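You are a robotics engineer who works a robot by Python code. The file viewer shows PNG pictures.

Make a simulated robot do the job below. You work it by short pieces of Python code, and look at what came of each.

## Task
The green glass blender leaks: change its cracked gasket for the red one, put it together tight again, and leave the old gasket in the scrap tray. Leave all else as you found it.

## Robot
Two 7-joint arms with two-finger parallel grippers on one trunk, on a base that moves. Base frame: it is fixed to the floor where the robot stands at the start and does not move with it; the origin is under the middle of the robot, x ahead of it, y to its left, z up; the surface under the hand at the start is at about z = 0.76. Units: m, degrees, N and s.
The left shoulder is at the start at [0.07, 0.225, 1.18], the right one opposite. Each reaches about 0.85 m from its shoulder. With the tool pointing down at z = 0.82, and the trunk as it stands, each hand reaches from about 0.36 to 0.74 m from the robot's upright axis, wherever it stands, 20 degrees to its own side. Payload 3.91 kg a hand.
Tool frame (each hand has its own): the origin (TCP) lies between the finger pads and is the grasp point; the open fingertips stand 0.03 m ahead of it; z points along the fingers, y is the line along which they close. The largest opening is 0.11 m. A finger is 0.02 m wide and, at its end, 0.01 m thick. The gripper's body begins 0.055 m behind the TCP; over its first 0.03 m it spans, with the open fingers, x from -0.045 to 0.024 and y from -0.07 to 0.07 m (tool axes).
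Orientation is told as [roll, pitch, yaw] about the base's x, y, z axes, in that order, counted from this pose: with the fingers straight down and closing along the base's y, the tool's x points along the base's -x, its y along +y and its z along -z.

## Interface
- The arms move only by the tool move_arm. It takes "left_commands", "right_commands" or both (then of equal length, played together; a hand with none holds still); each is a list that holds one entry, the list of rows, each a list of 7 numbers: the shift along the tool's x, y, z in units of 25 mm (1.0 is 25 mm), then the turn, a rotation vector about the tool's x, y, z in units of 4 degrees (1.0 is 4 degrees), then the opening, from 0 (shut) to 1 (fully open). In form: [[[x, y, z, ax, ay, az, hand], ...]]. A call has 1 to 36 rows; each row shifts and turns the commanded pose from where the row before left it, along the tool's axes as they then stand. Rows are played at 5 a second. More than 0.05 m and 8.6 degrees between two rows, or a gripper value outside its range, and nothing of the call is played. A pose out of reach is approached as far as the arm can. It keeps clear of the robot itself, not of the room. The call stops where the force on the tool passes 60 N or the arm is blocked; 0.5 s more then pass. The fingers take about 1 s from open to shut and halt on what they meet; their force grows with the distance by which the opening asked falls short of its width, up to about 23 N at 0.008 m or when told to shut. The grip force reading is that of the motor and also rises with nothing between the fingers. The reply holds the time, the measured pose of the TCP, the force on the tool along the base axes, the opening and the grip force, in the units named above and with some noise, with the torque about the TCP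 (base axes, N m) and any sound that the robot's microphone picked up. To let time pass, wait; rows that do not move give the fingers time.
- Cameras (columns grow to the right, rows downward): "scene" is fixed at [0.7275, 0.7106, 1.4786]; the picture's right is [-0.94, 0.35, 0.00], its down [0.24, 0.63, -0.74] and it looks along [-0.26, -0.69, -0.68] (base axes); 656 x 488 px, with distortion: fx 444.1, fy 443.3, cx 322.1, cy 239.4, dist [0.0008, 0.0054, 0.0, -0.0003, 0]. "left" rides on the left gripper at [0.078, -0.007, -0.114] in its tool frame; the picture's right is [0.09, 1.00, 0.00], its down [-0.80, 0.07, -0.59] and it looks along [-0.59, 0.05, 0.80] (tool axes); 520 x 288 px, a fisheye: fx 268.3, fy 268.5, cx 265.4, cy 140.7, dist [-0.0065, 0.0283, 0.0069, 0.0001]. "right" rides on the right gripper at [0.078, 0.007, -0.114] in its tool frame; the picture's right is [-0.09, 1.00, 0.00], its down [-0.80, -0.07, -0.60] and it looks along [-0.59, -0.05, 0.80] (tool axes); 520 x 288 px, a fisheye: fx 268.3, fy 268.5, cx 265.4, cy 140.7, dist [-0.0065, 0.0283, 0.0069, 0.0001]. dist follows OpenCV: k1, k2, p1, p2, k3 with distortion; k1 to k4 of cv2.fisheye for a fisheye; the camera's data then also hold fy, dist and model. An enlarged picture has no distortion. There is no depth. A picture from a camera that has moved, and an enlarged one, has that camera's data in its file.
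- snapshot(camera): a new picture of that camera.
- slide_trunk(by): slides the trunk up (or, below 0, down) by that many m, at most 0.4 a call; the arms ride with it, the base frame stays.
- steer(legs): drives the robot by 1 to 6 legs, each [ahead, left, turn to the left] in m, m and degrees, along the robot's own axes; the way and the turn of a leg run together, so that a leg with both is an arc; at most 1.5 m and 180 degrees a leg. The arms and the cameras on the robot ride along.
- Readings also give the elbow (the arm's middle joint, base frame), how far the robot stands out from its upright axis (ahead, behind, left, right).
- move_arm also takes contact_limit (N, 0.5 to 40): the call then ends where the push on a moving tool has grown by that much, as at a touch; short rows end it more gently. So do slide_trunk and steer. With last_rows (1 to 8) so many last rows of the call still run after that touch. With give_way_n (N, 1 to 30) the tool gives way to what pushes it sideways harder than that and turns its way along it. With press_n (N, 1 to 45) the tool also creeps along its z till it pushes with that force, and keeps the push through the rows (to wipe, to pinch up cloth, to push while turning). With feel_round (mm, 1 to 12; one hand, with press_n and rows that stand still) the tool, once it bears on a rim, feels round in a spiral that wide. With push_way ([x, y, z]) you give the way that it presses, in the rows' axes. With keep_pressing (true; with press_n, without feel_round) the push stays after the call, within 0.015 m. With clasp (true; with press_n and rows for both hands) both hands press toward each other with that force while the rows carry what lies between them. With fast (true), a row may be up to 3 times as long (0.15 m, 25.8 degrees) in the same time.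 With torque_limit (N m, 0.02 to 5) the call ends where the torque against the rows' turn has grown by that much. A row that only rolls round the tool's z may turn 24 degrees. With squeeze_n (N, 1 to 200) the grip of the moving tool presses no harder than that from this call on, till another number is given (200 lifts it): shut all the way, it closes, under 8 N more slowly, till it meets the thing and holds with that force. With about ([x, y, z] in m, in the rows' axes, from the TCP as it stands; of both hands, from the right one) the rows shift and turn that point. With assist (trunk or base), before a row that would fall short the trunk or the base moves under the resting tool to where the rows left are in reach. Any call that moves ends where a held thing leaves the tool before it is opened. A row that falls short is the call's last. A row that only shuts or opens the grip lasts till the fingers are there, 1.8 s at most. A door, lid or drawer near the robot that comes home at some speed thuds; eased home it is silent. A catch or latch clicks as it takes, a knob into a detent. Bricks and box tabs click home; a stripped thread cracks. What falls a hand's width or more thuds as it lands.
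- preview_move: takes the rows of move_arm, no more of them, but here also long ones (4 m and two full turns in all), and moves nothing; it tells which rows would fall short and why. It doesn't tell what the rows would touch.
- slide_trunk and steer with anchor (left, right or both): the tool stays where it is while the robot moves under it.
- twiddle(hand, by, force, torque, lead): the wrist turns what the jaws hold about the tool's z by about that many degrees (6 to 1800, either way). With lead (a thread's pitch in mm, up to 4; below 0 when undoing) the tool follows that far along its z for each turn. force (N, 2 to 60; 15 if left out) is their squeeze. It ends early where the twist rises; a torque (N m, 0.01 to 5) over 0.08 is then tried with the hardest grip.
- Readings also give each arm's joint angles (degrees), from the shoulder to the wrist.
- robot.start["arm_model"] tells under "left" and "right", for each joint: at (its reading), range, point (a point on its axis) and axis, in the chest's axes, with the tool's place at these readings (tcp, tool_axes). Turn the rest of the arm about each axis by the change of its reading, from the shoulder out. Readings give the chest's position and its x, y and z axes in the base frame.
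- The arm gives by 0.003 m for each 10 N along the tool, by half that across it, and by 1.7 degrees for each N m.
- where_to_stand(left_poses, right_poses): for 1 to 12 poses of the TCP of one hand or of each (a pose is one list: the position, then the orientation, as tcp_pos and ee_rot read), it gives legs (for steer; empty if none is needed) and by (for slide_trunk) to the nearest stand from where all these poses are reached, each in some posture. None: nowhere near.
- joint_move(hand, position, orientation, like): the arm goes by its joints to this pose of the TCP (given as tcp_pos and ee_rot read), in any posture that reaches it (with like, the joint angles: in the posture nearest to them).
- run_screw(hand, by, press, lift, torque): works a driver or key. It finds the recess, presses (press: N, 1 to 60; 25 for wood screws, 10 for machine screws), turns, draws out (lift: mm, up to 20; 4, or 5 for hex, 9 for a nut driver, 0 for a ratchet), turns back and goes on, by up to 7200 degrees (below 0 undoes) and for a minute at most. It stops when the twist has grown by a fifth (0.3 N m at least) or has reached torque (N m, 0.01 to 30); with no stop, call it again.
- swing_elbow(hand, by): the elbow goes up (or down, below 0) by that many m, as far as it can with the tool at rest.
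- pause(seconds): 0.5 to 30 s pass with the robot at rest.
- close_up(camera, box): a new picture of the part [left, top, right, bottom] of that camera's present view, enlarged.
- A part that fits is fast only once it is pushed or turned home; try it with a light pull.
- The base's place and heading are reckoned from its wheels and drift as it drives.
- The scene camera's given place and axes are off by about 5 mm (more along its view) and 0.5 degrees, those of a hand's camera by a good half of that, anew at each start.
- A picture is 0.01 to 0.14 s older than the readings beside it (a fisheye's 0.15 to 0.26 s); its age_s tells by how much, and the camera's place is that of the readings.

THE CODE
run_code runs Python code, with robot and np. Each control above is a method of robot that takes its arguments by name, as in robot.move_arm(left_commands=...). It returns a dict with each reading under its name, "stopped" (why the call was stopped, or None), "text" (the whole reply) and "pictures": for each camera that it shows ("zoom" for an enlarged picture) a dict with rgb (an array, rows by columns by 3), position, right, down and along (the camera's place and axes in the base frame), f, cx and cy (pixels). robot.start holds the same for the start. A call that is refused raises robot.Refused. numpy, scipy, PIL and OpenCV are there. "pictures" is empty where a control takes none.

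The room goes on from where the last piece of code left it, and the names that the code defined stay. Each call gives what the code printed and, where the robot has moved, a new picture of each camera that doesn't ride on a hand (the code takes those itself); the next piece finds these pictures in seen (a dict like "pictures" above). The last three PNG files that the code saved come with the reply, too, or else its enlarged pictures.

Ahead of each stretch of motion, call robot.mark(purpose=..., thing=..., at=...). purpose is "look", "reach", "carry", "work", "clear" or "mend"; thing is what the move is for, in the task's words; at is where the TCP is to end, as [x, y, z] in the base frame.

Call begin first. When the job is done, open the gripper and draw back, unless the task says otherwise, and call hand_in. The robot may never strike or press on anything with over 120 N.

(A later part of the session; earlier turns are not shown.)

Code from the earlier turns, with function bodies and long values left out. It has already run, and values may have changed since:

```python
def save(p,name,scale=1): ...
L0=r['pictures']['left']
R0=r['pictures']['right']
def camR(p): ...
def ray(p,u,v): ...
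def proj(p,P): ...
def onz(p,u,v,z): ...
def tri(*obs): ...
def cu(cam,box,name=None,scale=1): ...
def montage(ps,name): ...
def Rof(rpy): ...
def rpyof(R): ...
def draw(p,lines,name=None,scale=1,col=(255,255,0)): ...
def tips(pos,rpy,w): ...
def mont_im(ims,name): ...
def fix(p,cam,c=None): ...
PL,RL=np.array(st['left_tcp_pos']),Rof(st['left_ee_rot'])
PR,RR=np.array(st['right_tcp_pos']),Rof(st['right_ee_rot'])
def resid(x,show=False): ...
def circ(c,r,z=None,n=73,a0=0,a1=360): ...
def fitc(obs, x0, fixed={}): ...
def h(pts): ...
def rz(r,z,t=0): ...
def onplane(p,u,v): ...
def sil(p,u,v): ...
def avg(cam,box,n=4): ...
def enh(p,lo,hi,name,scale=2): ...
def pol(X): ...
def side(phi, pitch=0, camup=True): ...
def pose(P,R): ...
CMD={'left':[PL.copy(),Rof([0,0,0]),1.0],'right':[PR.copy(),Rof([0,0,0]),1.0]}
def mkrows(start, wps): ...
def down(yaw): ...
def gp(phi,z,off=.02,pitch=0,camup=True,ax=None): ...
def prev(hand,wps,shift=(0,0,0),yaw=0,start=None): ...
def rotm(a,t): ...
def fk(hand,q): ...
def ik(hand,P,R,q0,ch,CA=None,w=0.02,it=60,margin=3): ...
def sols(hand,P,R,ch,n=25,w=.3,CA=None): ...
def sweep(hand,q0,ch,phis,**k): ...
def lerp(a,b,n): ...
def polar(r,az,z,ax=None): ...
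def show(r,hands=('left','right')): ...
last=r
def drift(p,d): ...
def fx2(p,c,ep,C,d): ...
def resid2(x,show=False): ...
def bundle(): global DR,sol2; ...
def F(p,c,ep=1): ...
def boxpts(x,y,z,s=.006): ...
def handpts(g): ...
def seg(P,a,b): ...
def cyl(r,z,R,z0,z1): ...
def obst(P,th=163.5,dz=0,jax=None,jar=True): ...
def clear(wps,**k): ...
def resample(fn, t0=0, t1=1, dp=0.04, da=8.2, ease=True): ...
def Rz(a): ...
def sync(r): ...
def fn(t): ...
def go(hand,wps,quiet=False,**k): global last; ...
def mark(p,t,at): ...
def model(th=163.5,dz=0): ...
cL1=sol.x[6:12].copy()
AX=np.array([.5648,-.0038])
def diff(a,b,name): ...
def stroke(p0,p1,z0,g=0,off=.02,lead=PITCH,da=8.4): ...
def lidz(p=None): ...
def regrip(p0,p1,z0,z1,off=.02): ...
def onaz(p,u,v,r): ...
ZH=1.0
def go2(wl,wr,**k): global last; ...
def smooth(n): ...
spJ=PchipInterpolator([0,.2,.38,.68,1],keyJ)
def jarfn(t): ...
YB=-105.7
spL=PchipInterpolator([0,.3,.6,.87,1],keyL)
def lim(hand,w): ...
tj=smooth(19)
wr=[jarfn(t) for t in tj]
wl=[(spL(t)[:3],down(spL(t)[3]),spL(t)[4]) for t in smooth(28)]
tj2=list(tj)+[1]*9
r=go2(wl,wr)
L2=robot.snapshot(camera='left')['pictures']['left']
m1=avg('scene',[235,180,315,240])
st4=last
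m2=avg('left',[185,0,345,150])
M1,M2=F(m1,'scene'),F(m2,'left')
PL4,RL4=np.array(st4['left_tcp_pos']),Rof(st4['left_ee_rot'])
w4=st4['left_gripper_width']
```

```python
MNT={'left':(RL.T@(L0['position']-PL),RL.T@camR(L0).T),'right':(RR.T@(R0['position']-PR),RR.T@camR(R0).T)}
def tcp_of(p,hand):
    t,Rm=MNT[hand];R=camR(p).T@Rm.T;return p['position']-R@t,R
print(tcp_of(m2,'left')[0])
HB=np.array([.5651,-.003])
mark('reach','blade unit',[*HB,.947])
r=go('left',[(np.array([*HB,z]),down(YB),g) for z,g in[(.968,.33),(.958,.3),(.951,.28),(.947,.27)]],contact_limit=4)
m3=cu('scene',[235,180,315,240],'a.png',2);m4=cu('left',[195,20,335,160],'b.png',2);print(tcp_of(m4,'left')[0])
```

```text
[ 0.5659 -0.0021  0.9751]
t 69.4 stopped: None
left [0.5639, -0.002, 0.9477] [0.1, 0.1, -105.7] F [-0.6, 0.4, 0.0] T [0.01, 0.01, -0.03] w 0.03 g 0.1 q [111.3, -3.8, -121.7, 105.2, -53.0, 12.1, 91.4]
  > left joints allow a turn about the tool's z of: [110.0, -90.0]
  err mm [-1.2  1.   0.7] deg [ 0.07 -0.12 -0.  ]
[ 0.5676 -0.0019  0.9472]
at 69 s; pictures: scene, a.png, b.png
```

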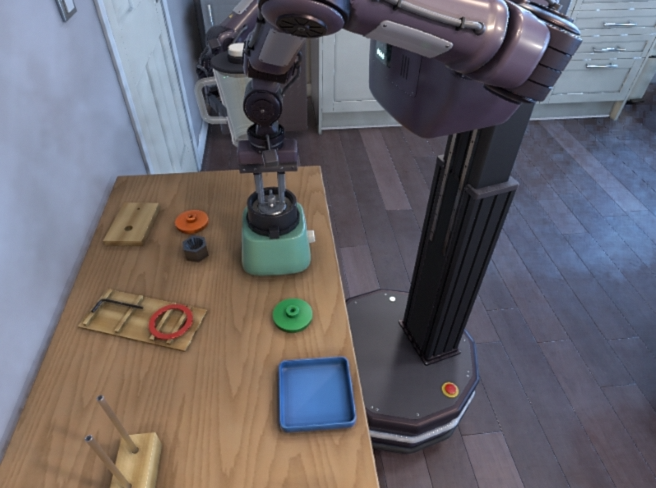

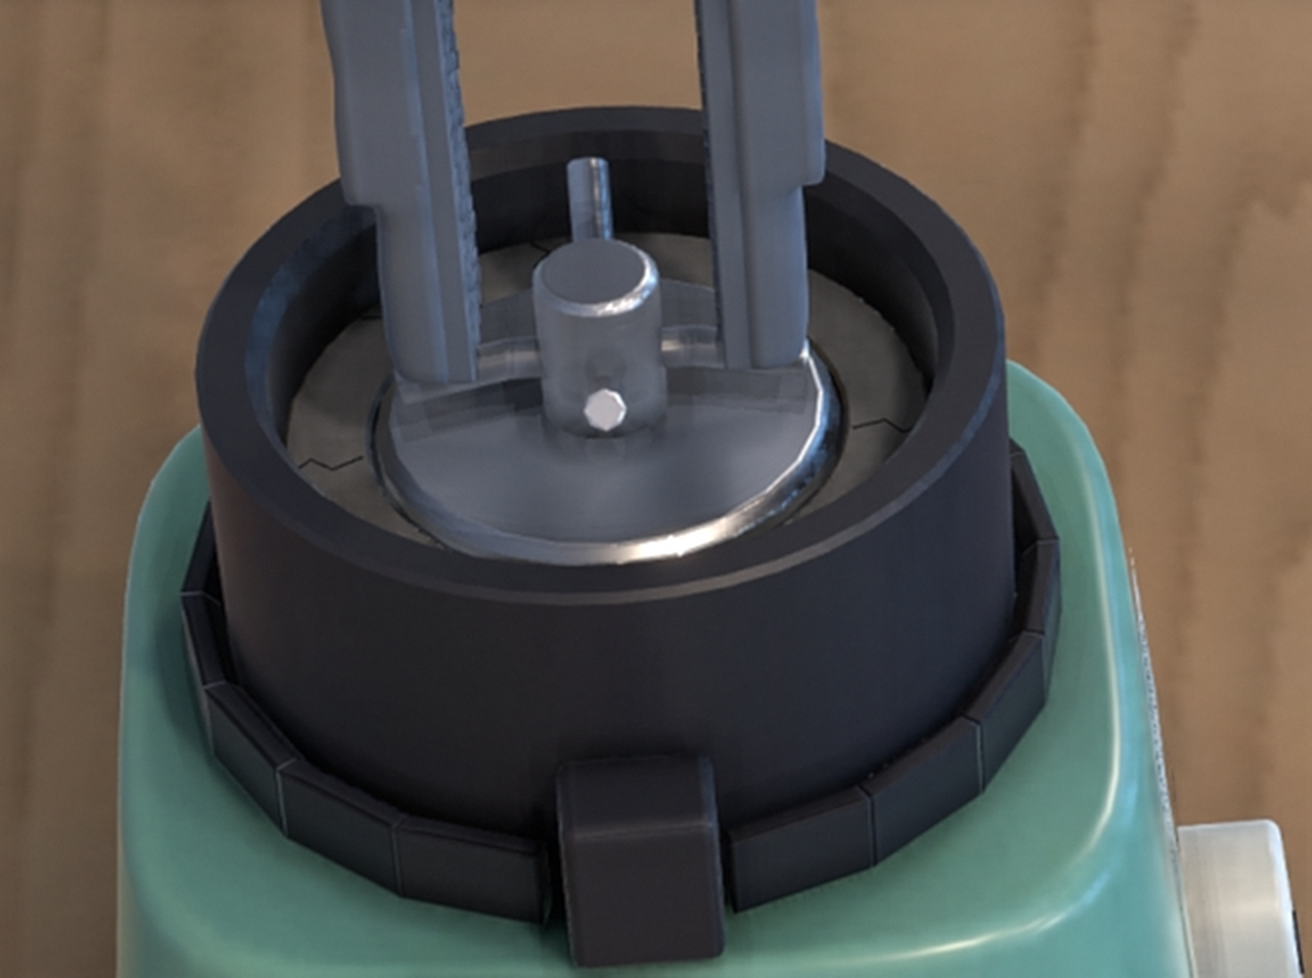

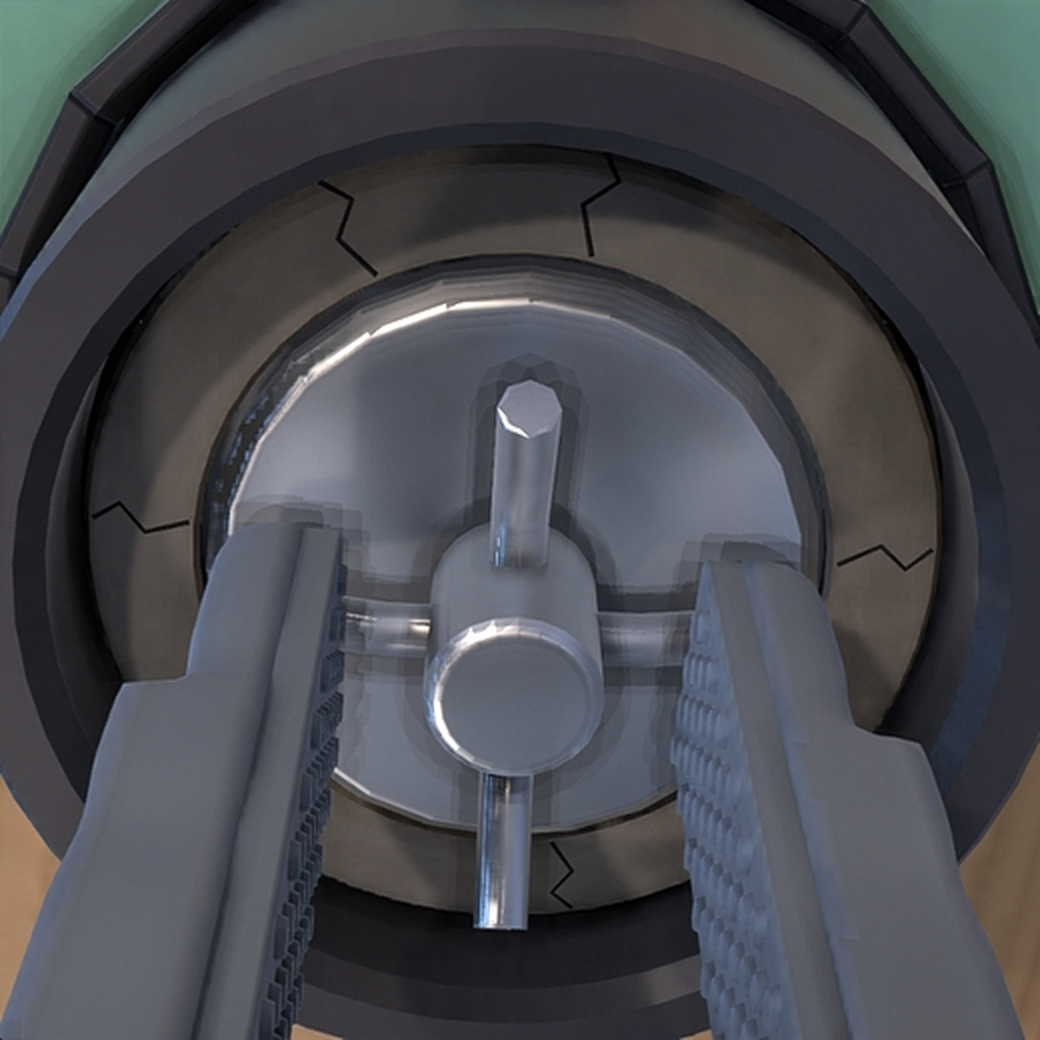

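```python
mark('carry','blade unit',[*HB,.995])
r=go('left',[(np.array([*HB,.947]),down(YB),0)]);hubgrip=r
m5=cu('left',[195,20,335,160])
r=go('left',[(np.array([*HB,z]),down(YB),0) for z in(.949,.953,.959,.967,.977,.987,.995)],contact_limit=8)
m6=cu('scene',[225,150,335,240],'a.png',2);m7=cu('left',[195,20,335,160]);diff(m5,m7,'b.png')
```

```text
t 70.2 stopped: None
left [0.5625, -0.0044, 0.9474] [0.0, 0.2, -105.7] F [0.7, -0.1, -0.4] T [0.02, 0.02, 0.02] w 0.0152 g 22.7 q [111.3, -3.9, -121.6, 105.1, -53.2, 12.2, 91.5]
  > left joints allow a turn about the tool's z of: [110.0, -90.0]
  err mm [-2.6 -1.4  0.4] deg [ 0.19 -0.05 -0.  ]
t 72.7 stopped: None
left [0.5636, -0.0046, 0.9951] [0.0, 0.2, -105.7] F [0.2, -1.3, -1.8] T [0.01, 0.01, 0.0] w 0.0151 g 22.2 q [116.8, -1.2, -117.2, 107.9, -56.0, 17.2, 92.2]
  > left joints allow a turn about the tool's z of: [140.0, -90.0]
  err mm [-1.5 -1.6  0.1] deg [ 0.19 -0.05 -0.  ]
at 73 s; pictures: scene, a.png, b.png
```

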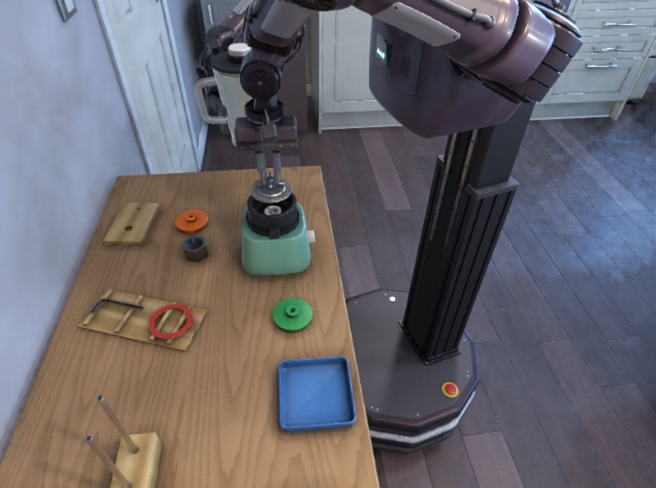

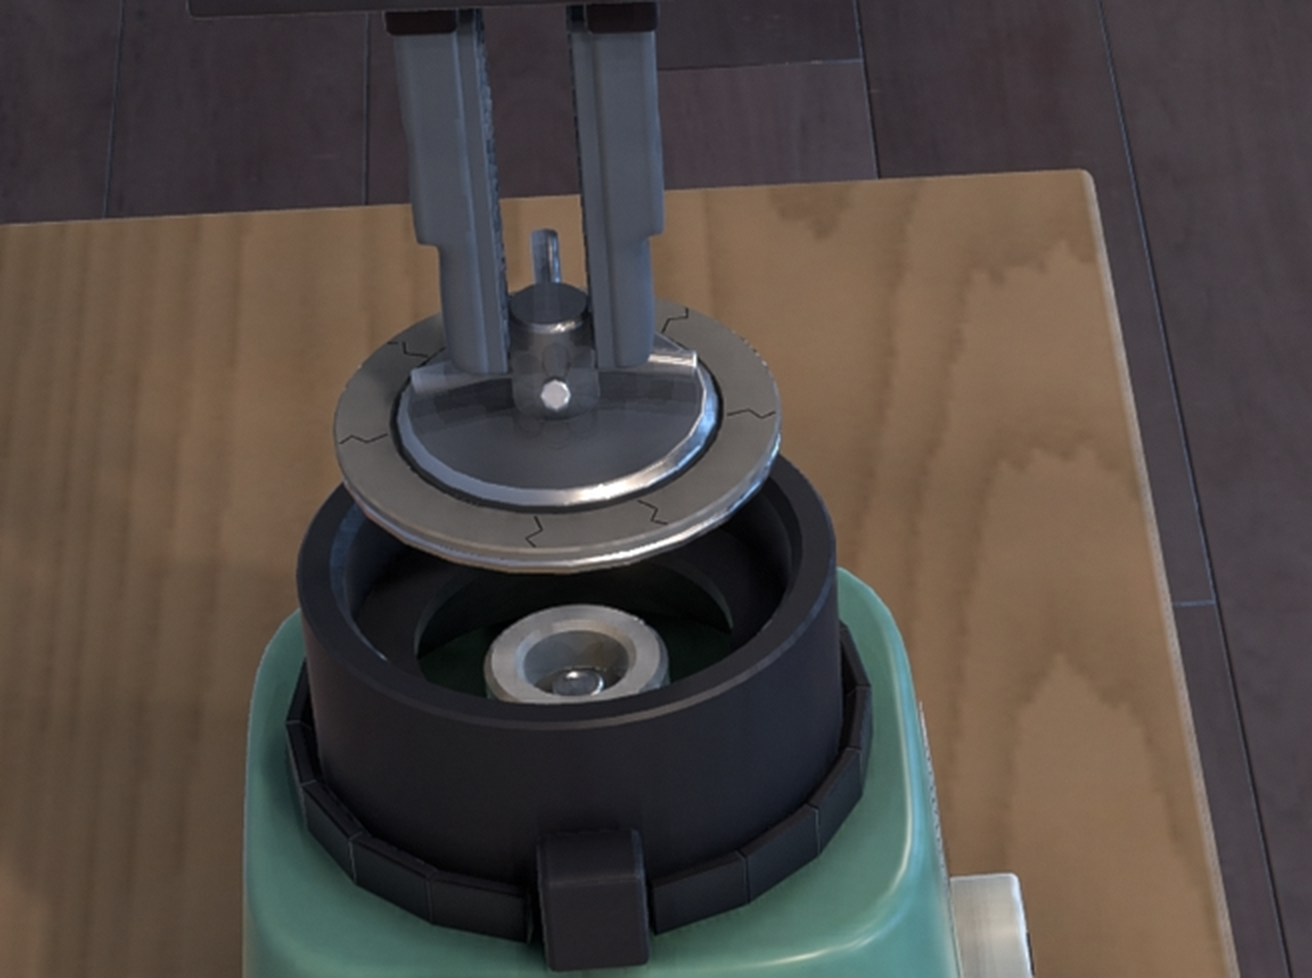

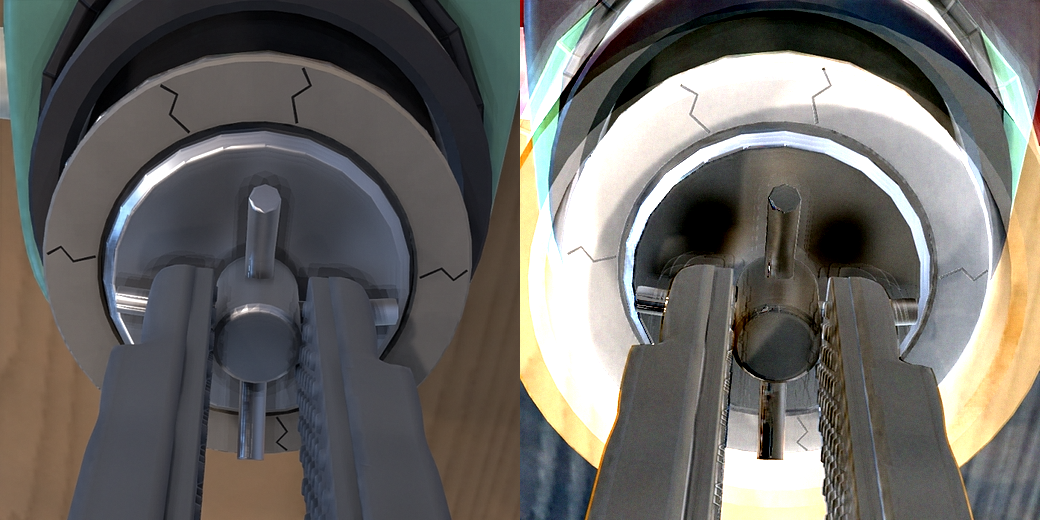

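```python
n1=avg('scene',[245,170,305,225]);enh(n1,0,170,'a.png')
R6=robot.snapshot(camera='right')['pictures']['right'];q=proj(F(R6,'right'),[[*HB,.945]])[0];print(q)
n2=avg('right',[int(q[0])-50,int(q[1])-40,int(q[0])+50,int(q[1])+60]);enh(n2,50,170,'b.png')
save(R6,'c.png',2)
```

```text
[303.8517  93.0161]
at 73 s; pictures: a.png, b.png, c.png
```

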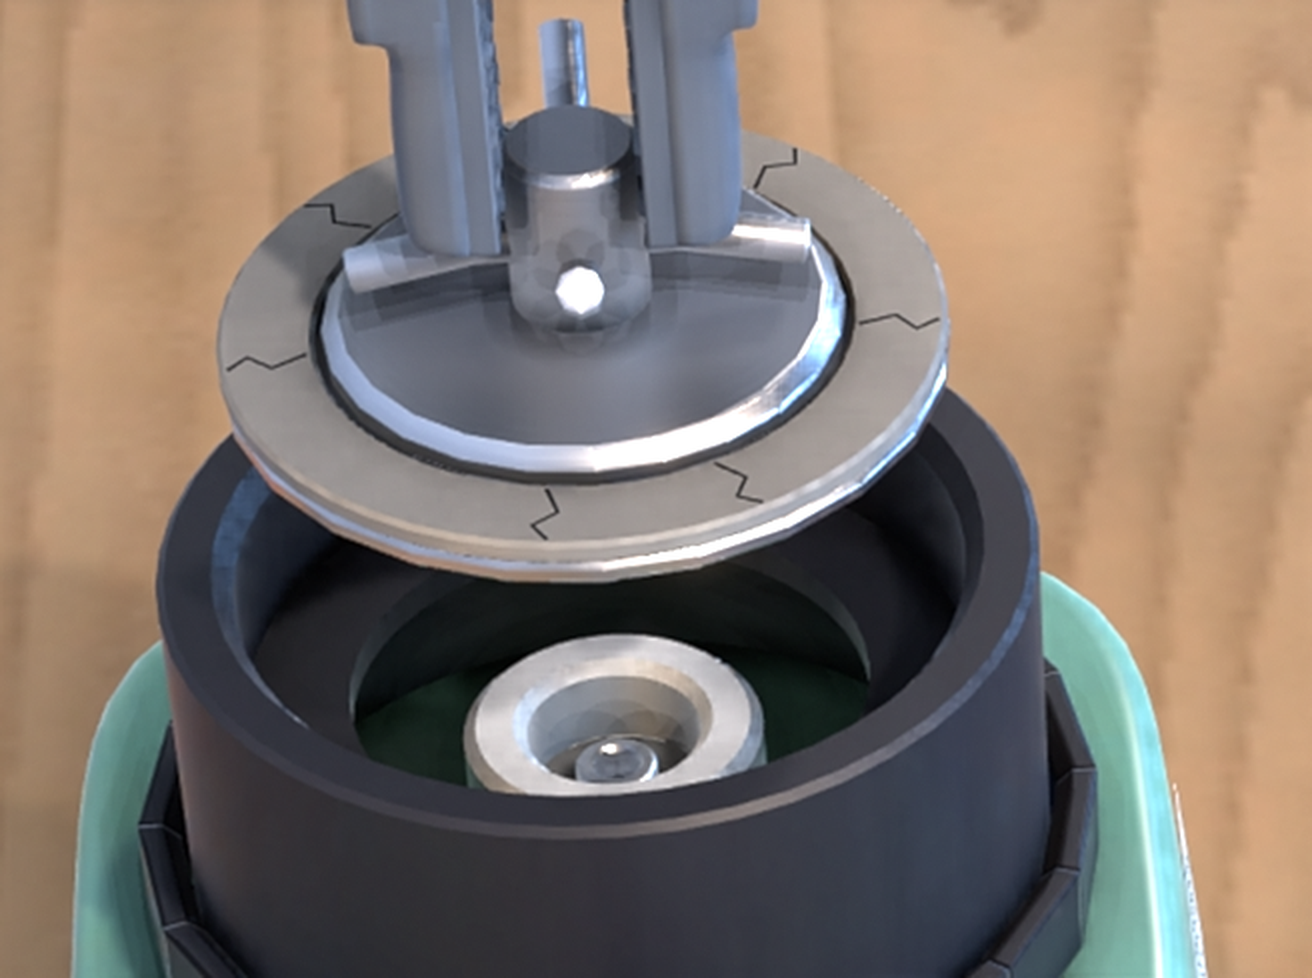

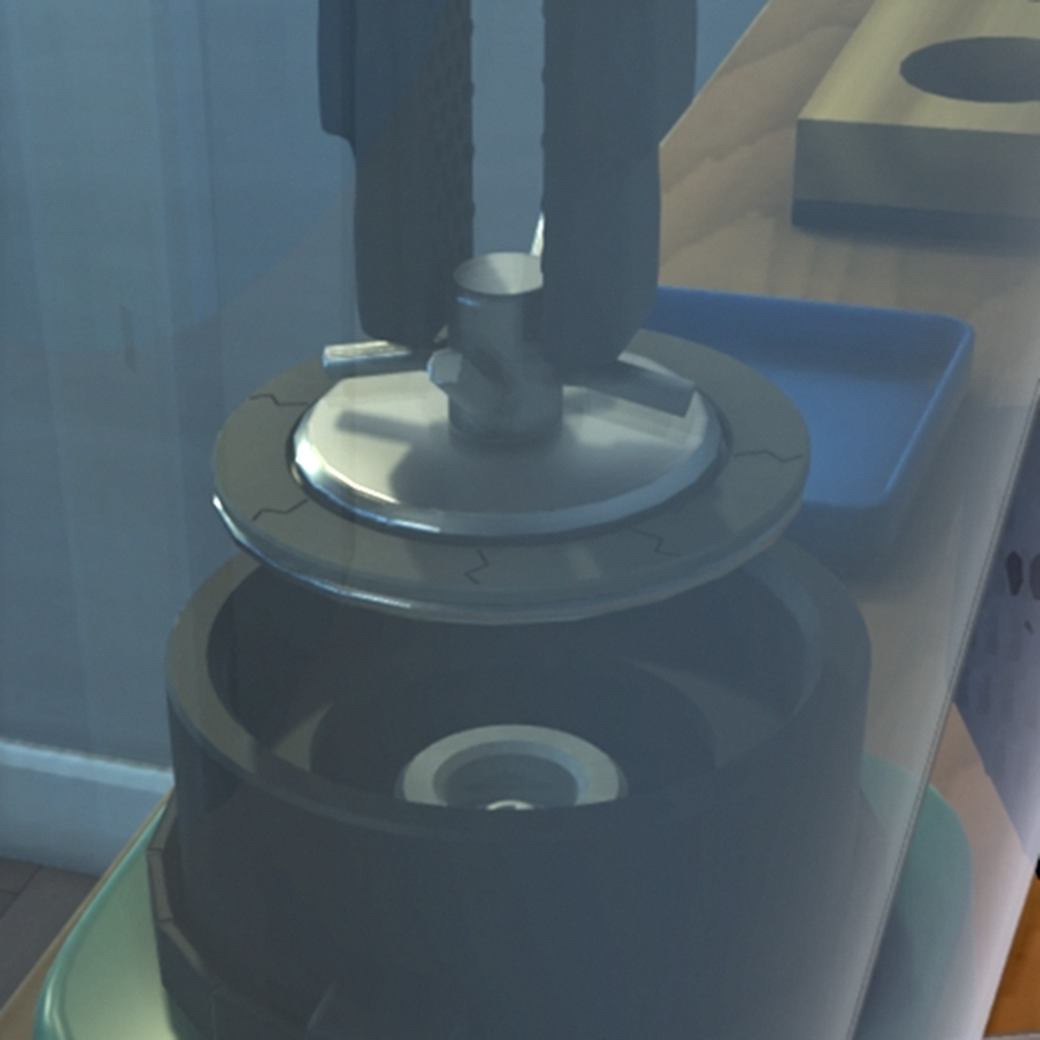

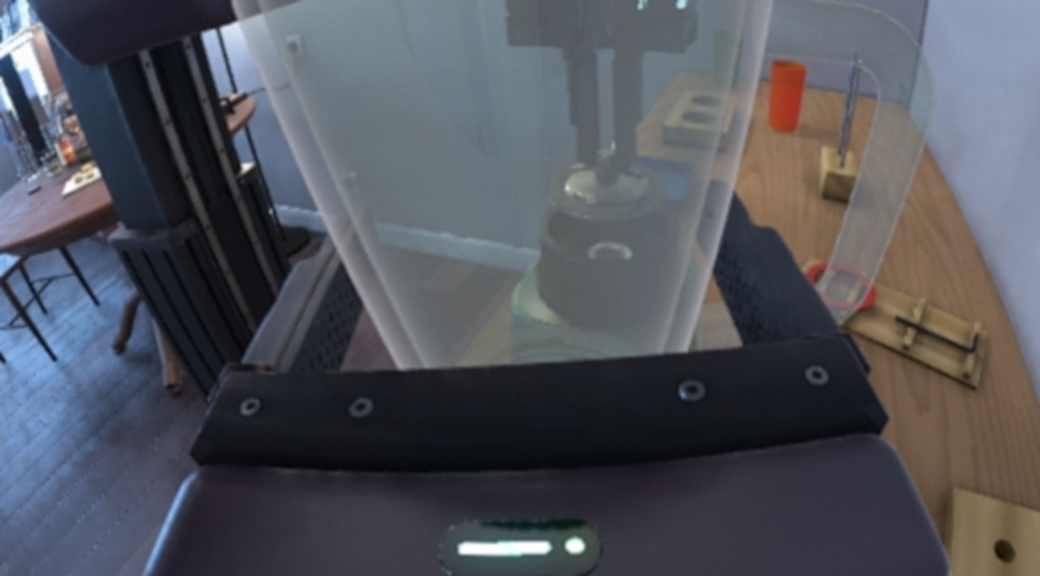

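```python
N1,N2=F(n1,'scene'),F(n2,'right')
print('hubtop',tri((N1,570/2,140/2),(N2,500/2,273/2)),onz(N1,570/2,140/2,.972))
def zr_(p,u,v,r,c=HB,far=False):
    o,d=ray(p,u,v);s=np.roots([d[:2]@d[:2],2*d[:2]@(o[:2]-c),(o[:2]-c)@(o[:2]-c)-r*r]).real;return round((o+d*(s.max() if far else s.min()))[2],4)
def hz_(p,u,v,c=HB):
    o,d=ray(p,u,v);s=((c-o[:2])@d[:2])/(d[:2]@d[:2]);X=o+s*d;return round(X[2],4),round(float(np.linalg.norm(X[:2]-c)),4)
for nm,a,b in[('hub top',(570,140),(500,273)),('socket',(613,715),(511,780)),('nub',(616,762),(511,812)),('collar top',(599,592),(519,668)),('gasket top',(582,338),(511,462))]:
    print(nm,hz_(N1,a[0]/2,a[1]/2),hz_(N2,b[0]/2,b[1]/2))
print('ledge',zr_(N1,640/2,553/2,.0305,far=True),'sil',hz_(N1,218/2,340/2),hz_(N1,947/2,325/2),hz_(N1,949/2,365/2),hz_(N2,213/2,470/2),hz_(N2,214/2,505/2),hz_(N2,811/2,460/2))
print('socket r',hz_(N1,463/2,735/2),hz_(N1,766/2,715/2),hz_(N1,528/2,735/2),hz_(N1,700/2,725/2))
n3=avg('scene',[262,192,290,208],6);enh(n3,0,170,'a.png')
n4=avg('left',[195,60,240,125],6);enh(n4,0,170,'b.png')
n5=avg('left',[290,65,335,130],6);enh(n5,0,170,'c.png')
```

```text
hubtop (array([ 0.5639, -0.0046,  0.9718]), [0.0007, 0.0007]) [ 0.5633 -0.0044  0.972 ]
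hub top (np.float64(0.9733), 0.0015) (np.float64(0.9709), 0.0006)
socket (np.float64(0.89), 0.0005) (np.float64(0.8878), 0.0013)
nub (np.float64(0.8827), 0.0003) (np.float64(0.8817), 0.0014)
collar top (np.float64(0.9088), 0.0001) (np.float64(0.908), 0.0024)
gasket top (np.float64(0.9458), 0.0008) (np.float64(0.9424), 0.0011)
ledge 0.8908 sil (np.float64(0.9511), 0.0403) (np.float64(0.9454), 0.0427) (np.float64(0.9397), 0.0427) (np.float64(0.9447), 0.0414) (np.float64(0.9391), 0.0416) (np.float64(0.9444), 0.0425)
socket r (np.float64(0.8892), 0.0175) (np.float64(0.8884), 0.0187) (np.float64(0.8881), 0.0099) (np.float64(0.8875), 0.0107)
at 73 s; pictures: a.png, b.png, c.png
```

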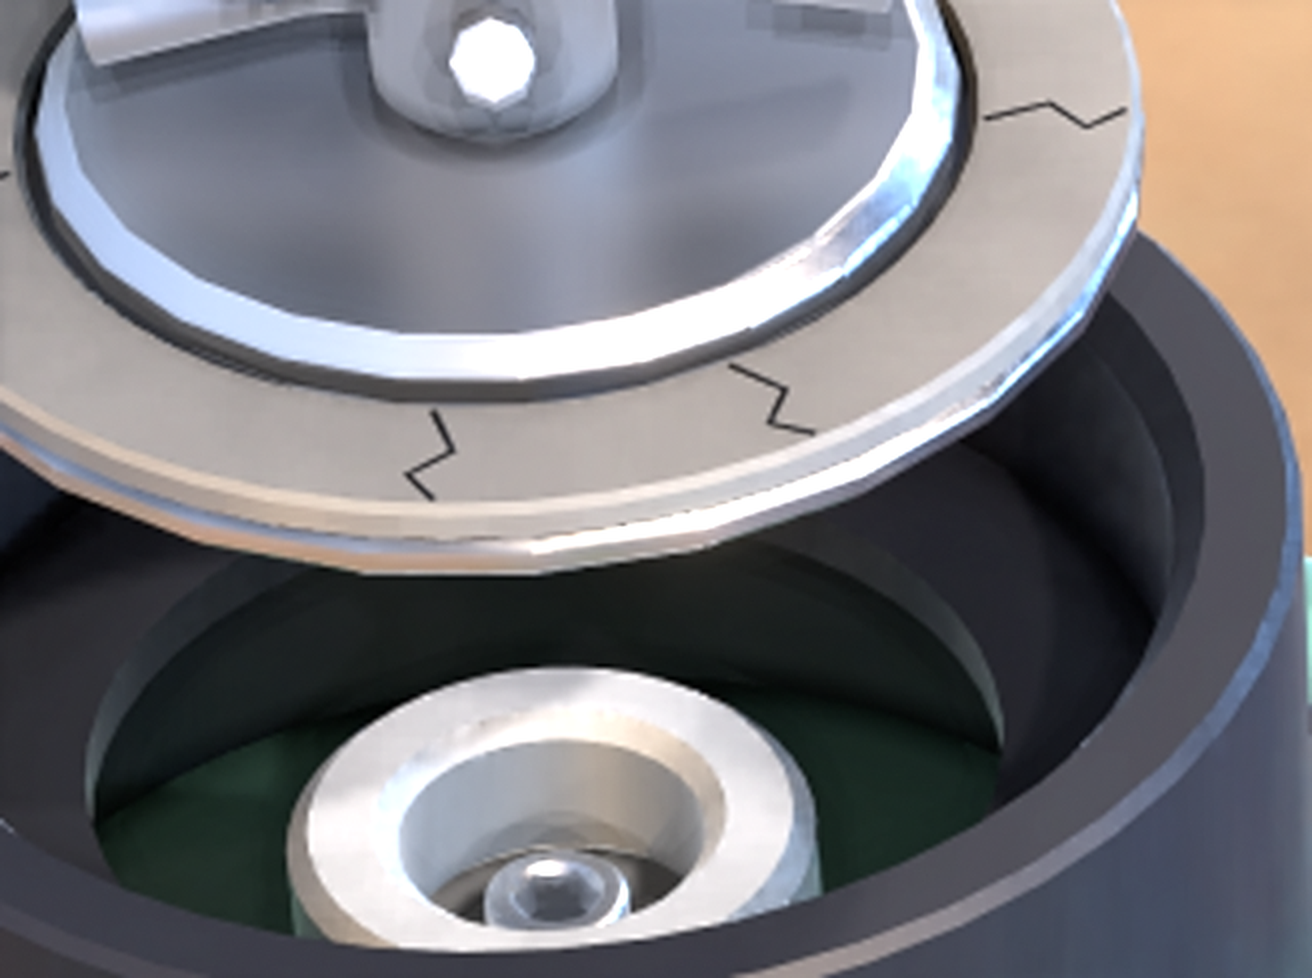

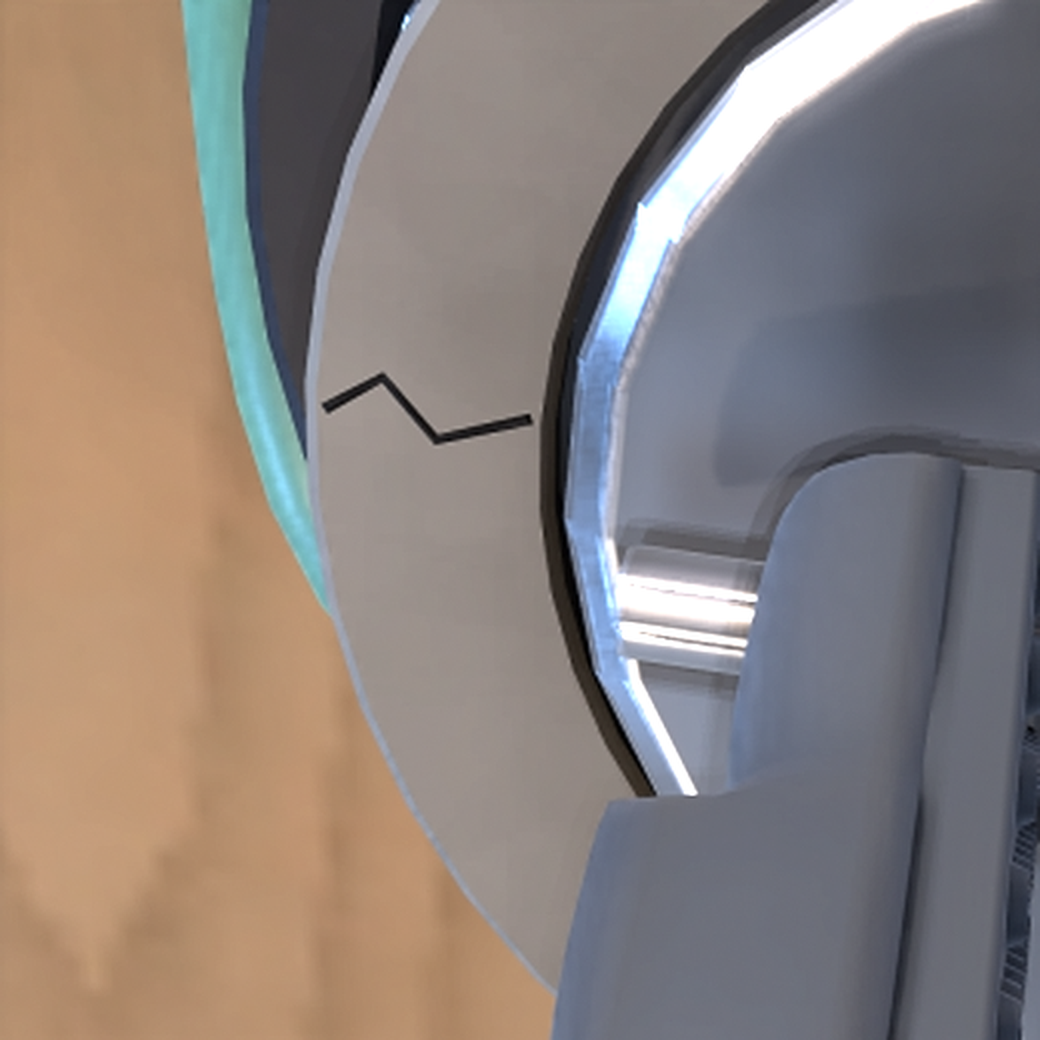

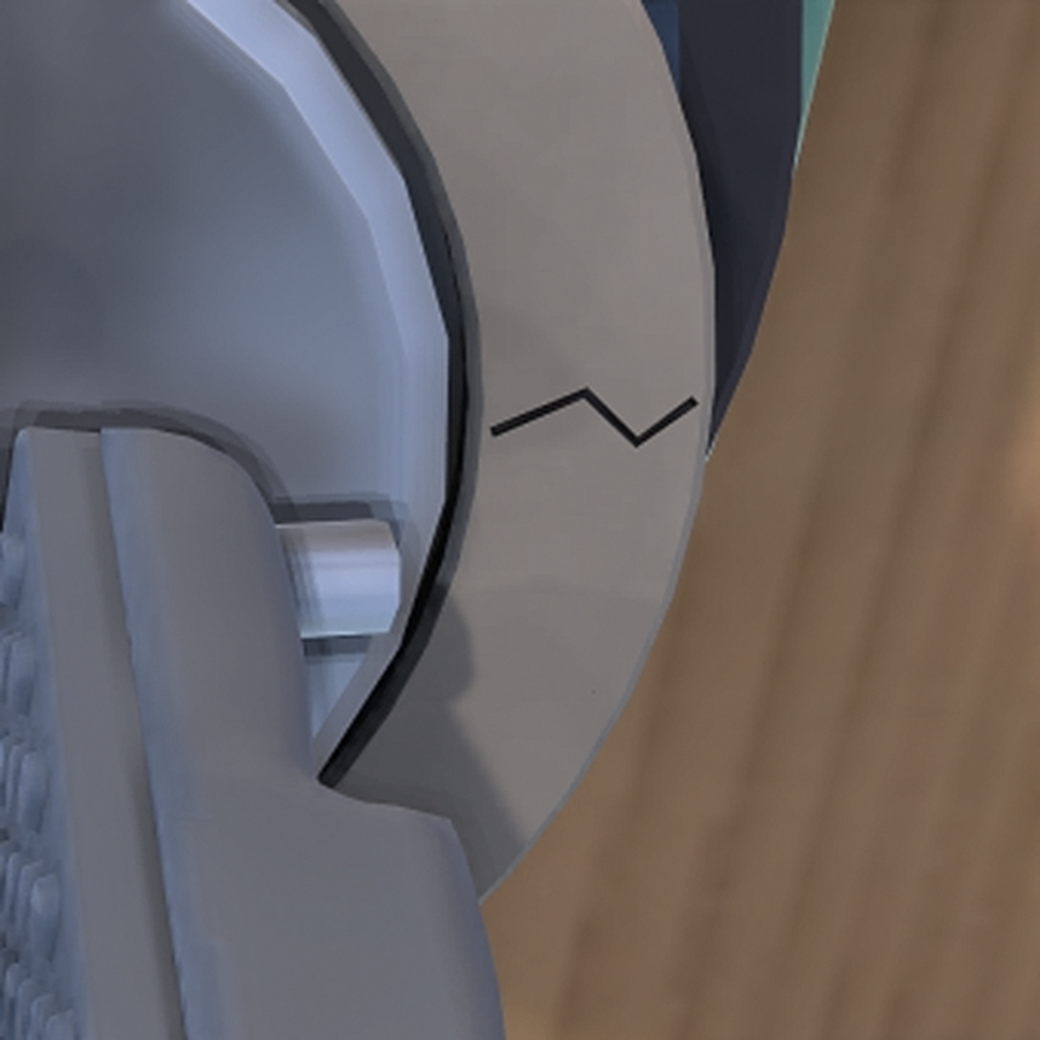

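```python
eo=np.array([np.cos(np.radians(74.3)),np.sin(np.radians(74.3))])
PK=HB+.032*eo
mark('carry','blade unit',[*PK,.966])
w=[(np.array([*(HB+c*eo),z]),down(YB),0) for c,z in[(.006,.994),(.016,.991),(.026,.986),(.031,.980),(.032,.975),(.032,.971),(.032,.9685),(.032,.967),(.032,.966),(.032,.9652)]]
r=go('left',w,contact_limit=4)
p1=cu('scene',[235,170,315,240],'a.png',2);p3=cu('left',[175,0,355,170],'b.png',2)
p2_=avg('right',[250,70,350,170]);enh(p2_,50,170,'c.png')
```

```text
t 76.0 stopped: stopped in row 10 (left hand): the force on the tool changed by as much as was asked; the commanded pose now lies on the row's line, as far along as the tool got
left [0.573, 0.0274, 0.9683] [0.0, 0.2, -105.7] F [-0.5, -0.4, -1.4] T [-0.02, 0.01, -0.01] w 0.0151 g 22.7 q [114.8, 2.3, -122.0, 109.7, -53.3, 13.4, 89.2]
  > left joints allow a turn about the tool's z of: [160.0, -90.0]
  > stopped in row 10 (left hand): the force on the tool changed by as much as was asked; the commanded pose now lies on the row's line, as far along as the tool got
  err mm [-0.8 -0.4  3.1] deg [ 0.19 -0.05 -0.  ]
at 76 s; pictures: scene, a.png, b.png, c.png
```

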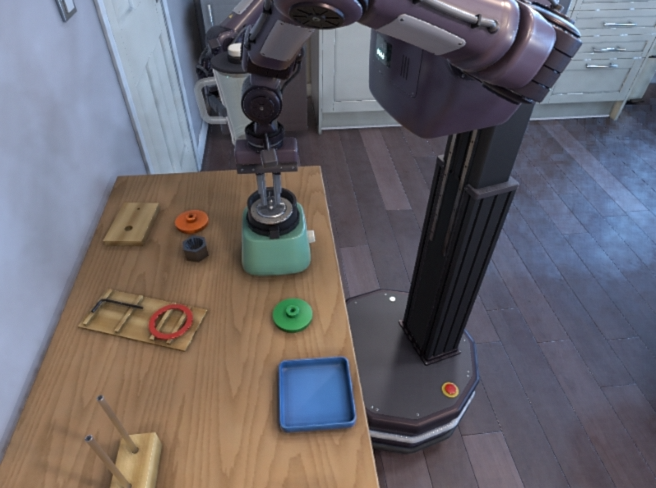

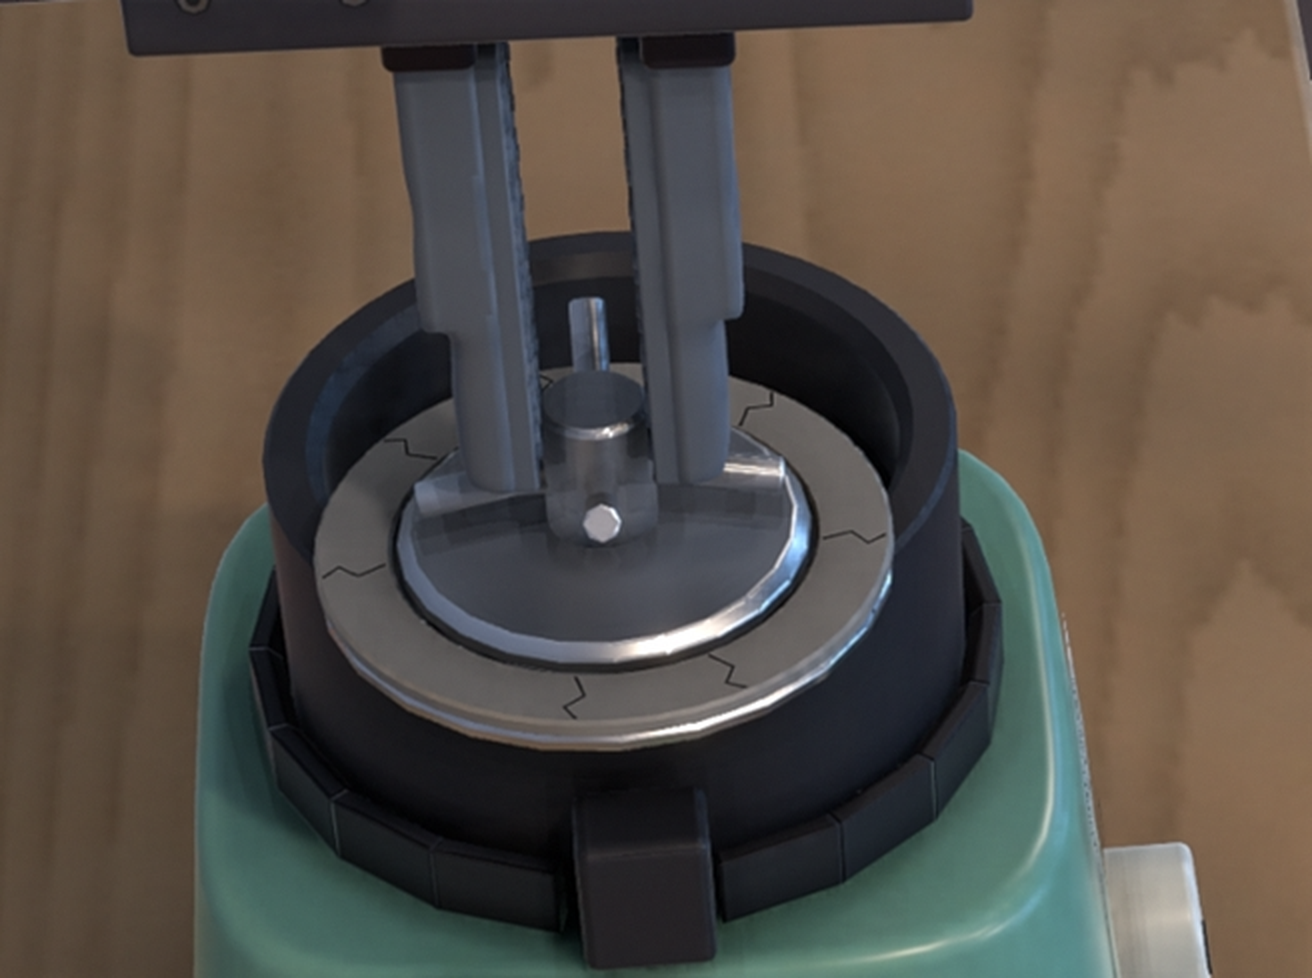

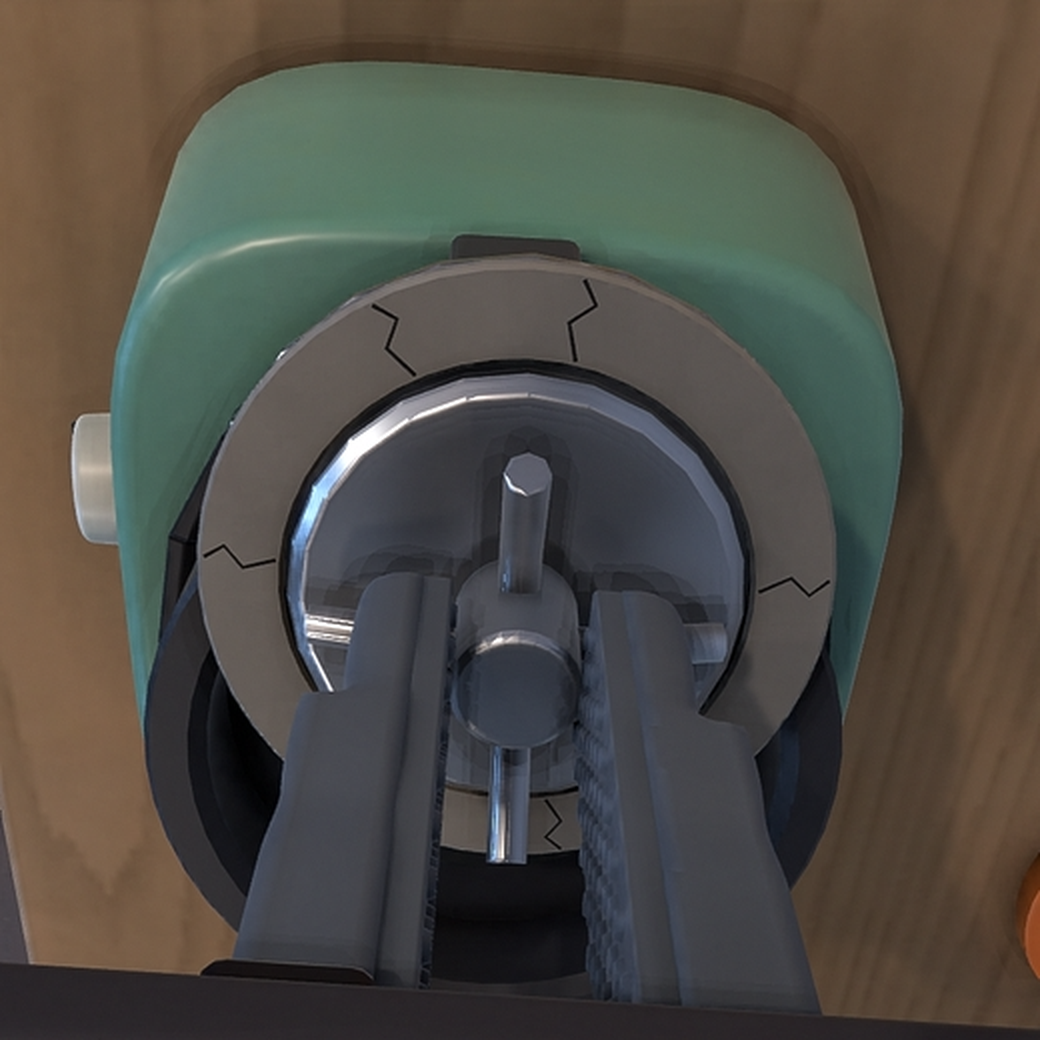

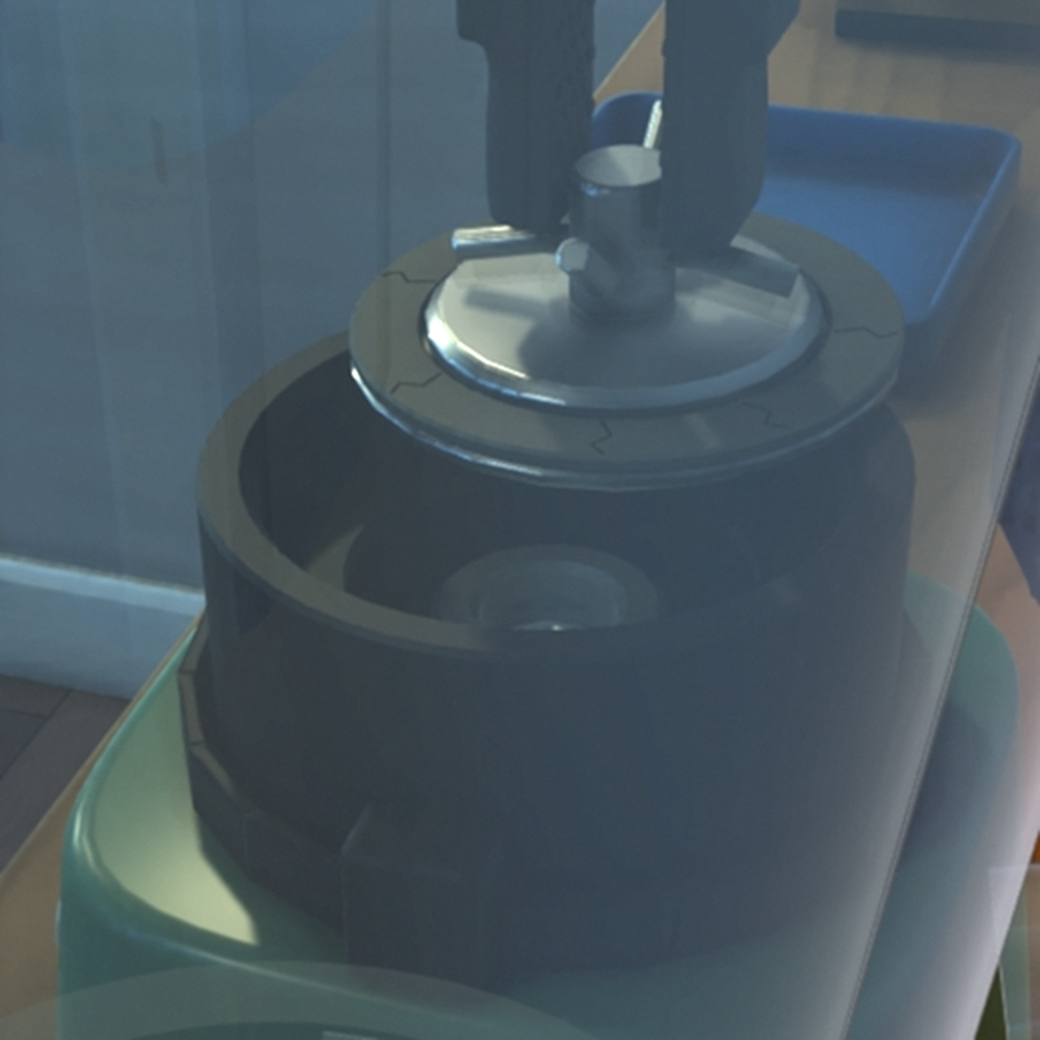

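```python
print(tcp_of(p3,'left')[0])
ZP=.9679;CMD['left']=[np.array([*PK,ZP]),down(YB),0.]
mark('reach','old gasket',[*PK,.949])
w=[(np.array([*PK,ZP]),down(YB),.83)]+[(np.array([*PK,z]),down(YB),.83) for z in(.964,.958,.953,.951)]
r=go('left',w);st5=r
q1=avg('scene',[240,185,305,235]);enh(q1,0,170,'a.png')
q3=cu('left',[165,0,365,170],'b.png',2)
q2=avg('right',[262,72,358,150]);enh(q2,50,170,'c.png')
print(tcp_of(q3,'left')[0])
```

```text
[0.5752 0.0299 0.9669]
t 78.4 stopped: None
left [0.5744, 0.0259, 0.9514] [0.0, 0.3, -105.7] F [-0.1, 0.0, -0.1] T [0.03, -0.04, 0.02] w 0.0909 g 0.1 q [112.6, 1.2, -123.3, 108.4, -52.7, 11.6, 88.8]
  > left joints allow a turn about the tool's z of: [150.0, -90.0]
  err mm [ 0.6 -1.9  0.4] deg [ 0.29 -0.08 -0.  ]
[0.5754 0.0275 0.9516]
at 78 s; pictures: scene, a.png, b.png, c.png
```

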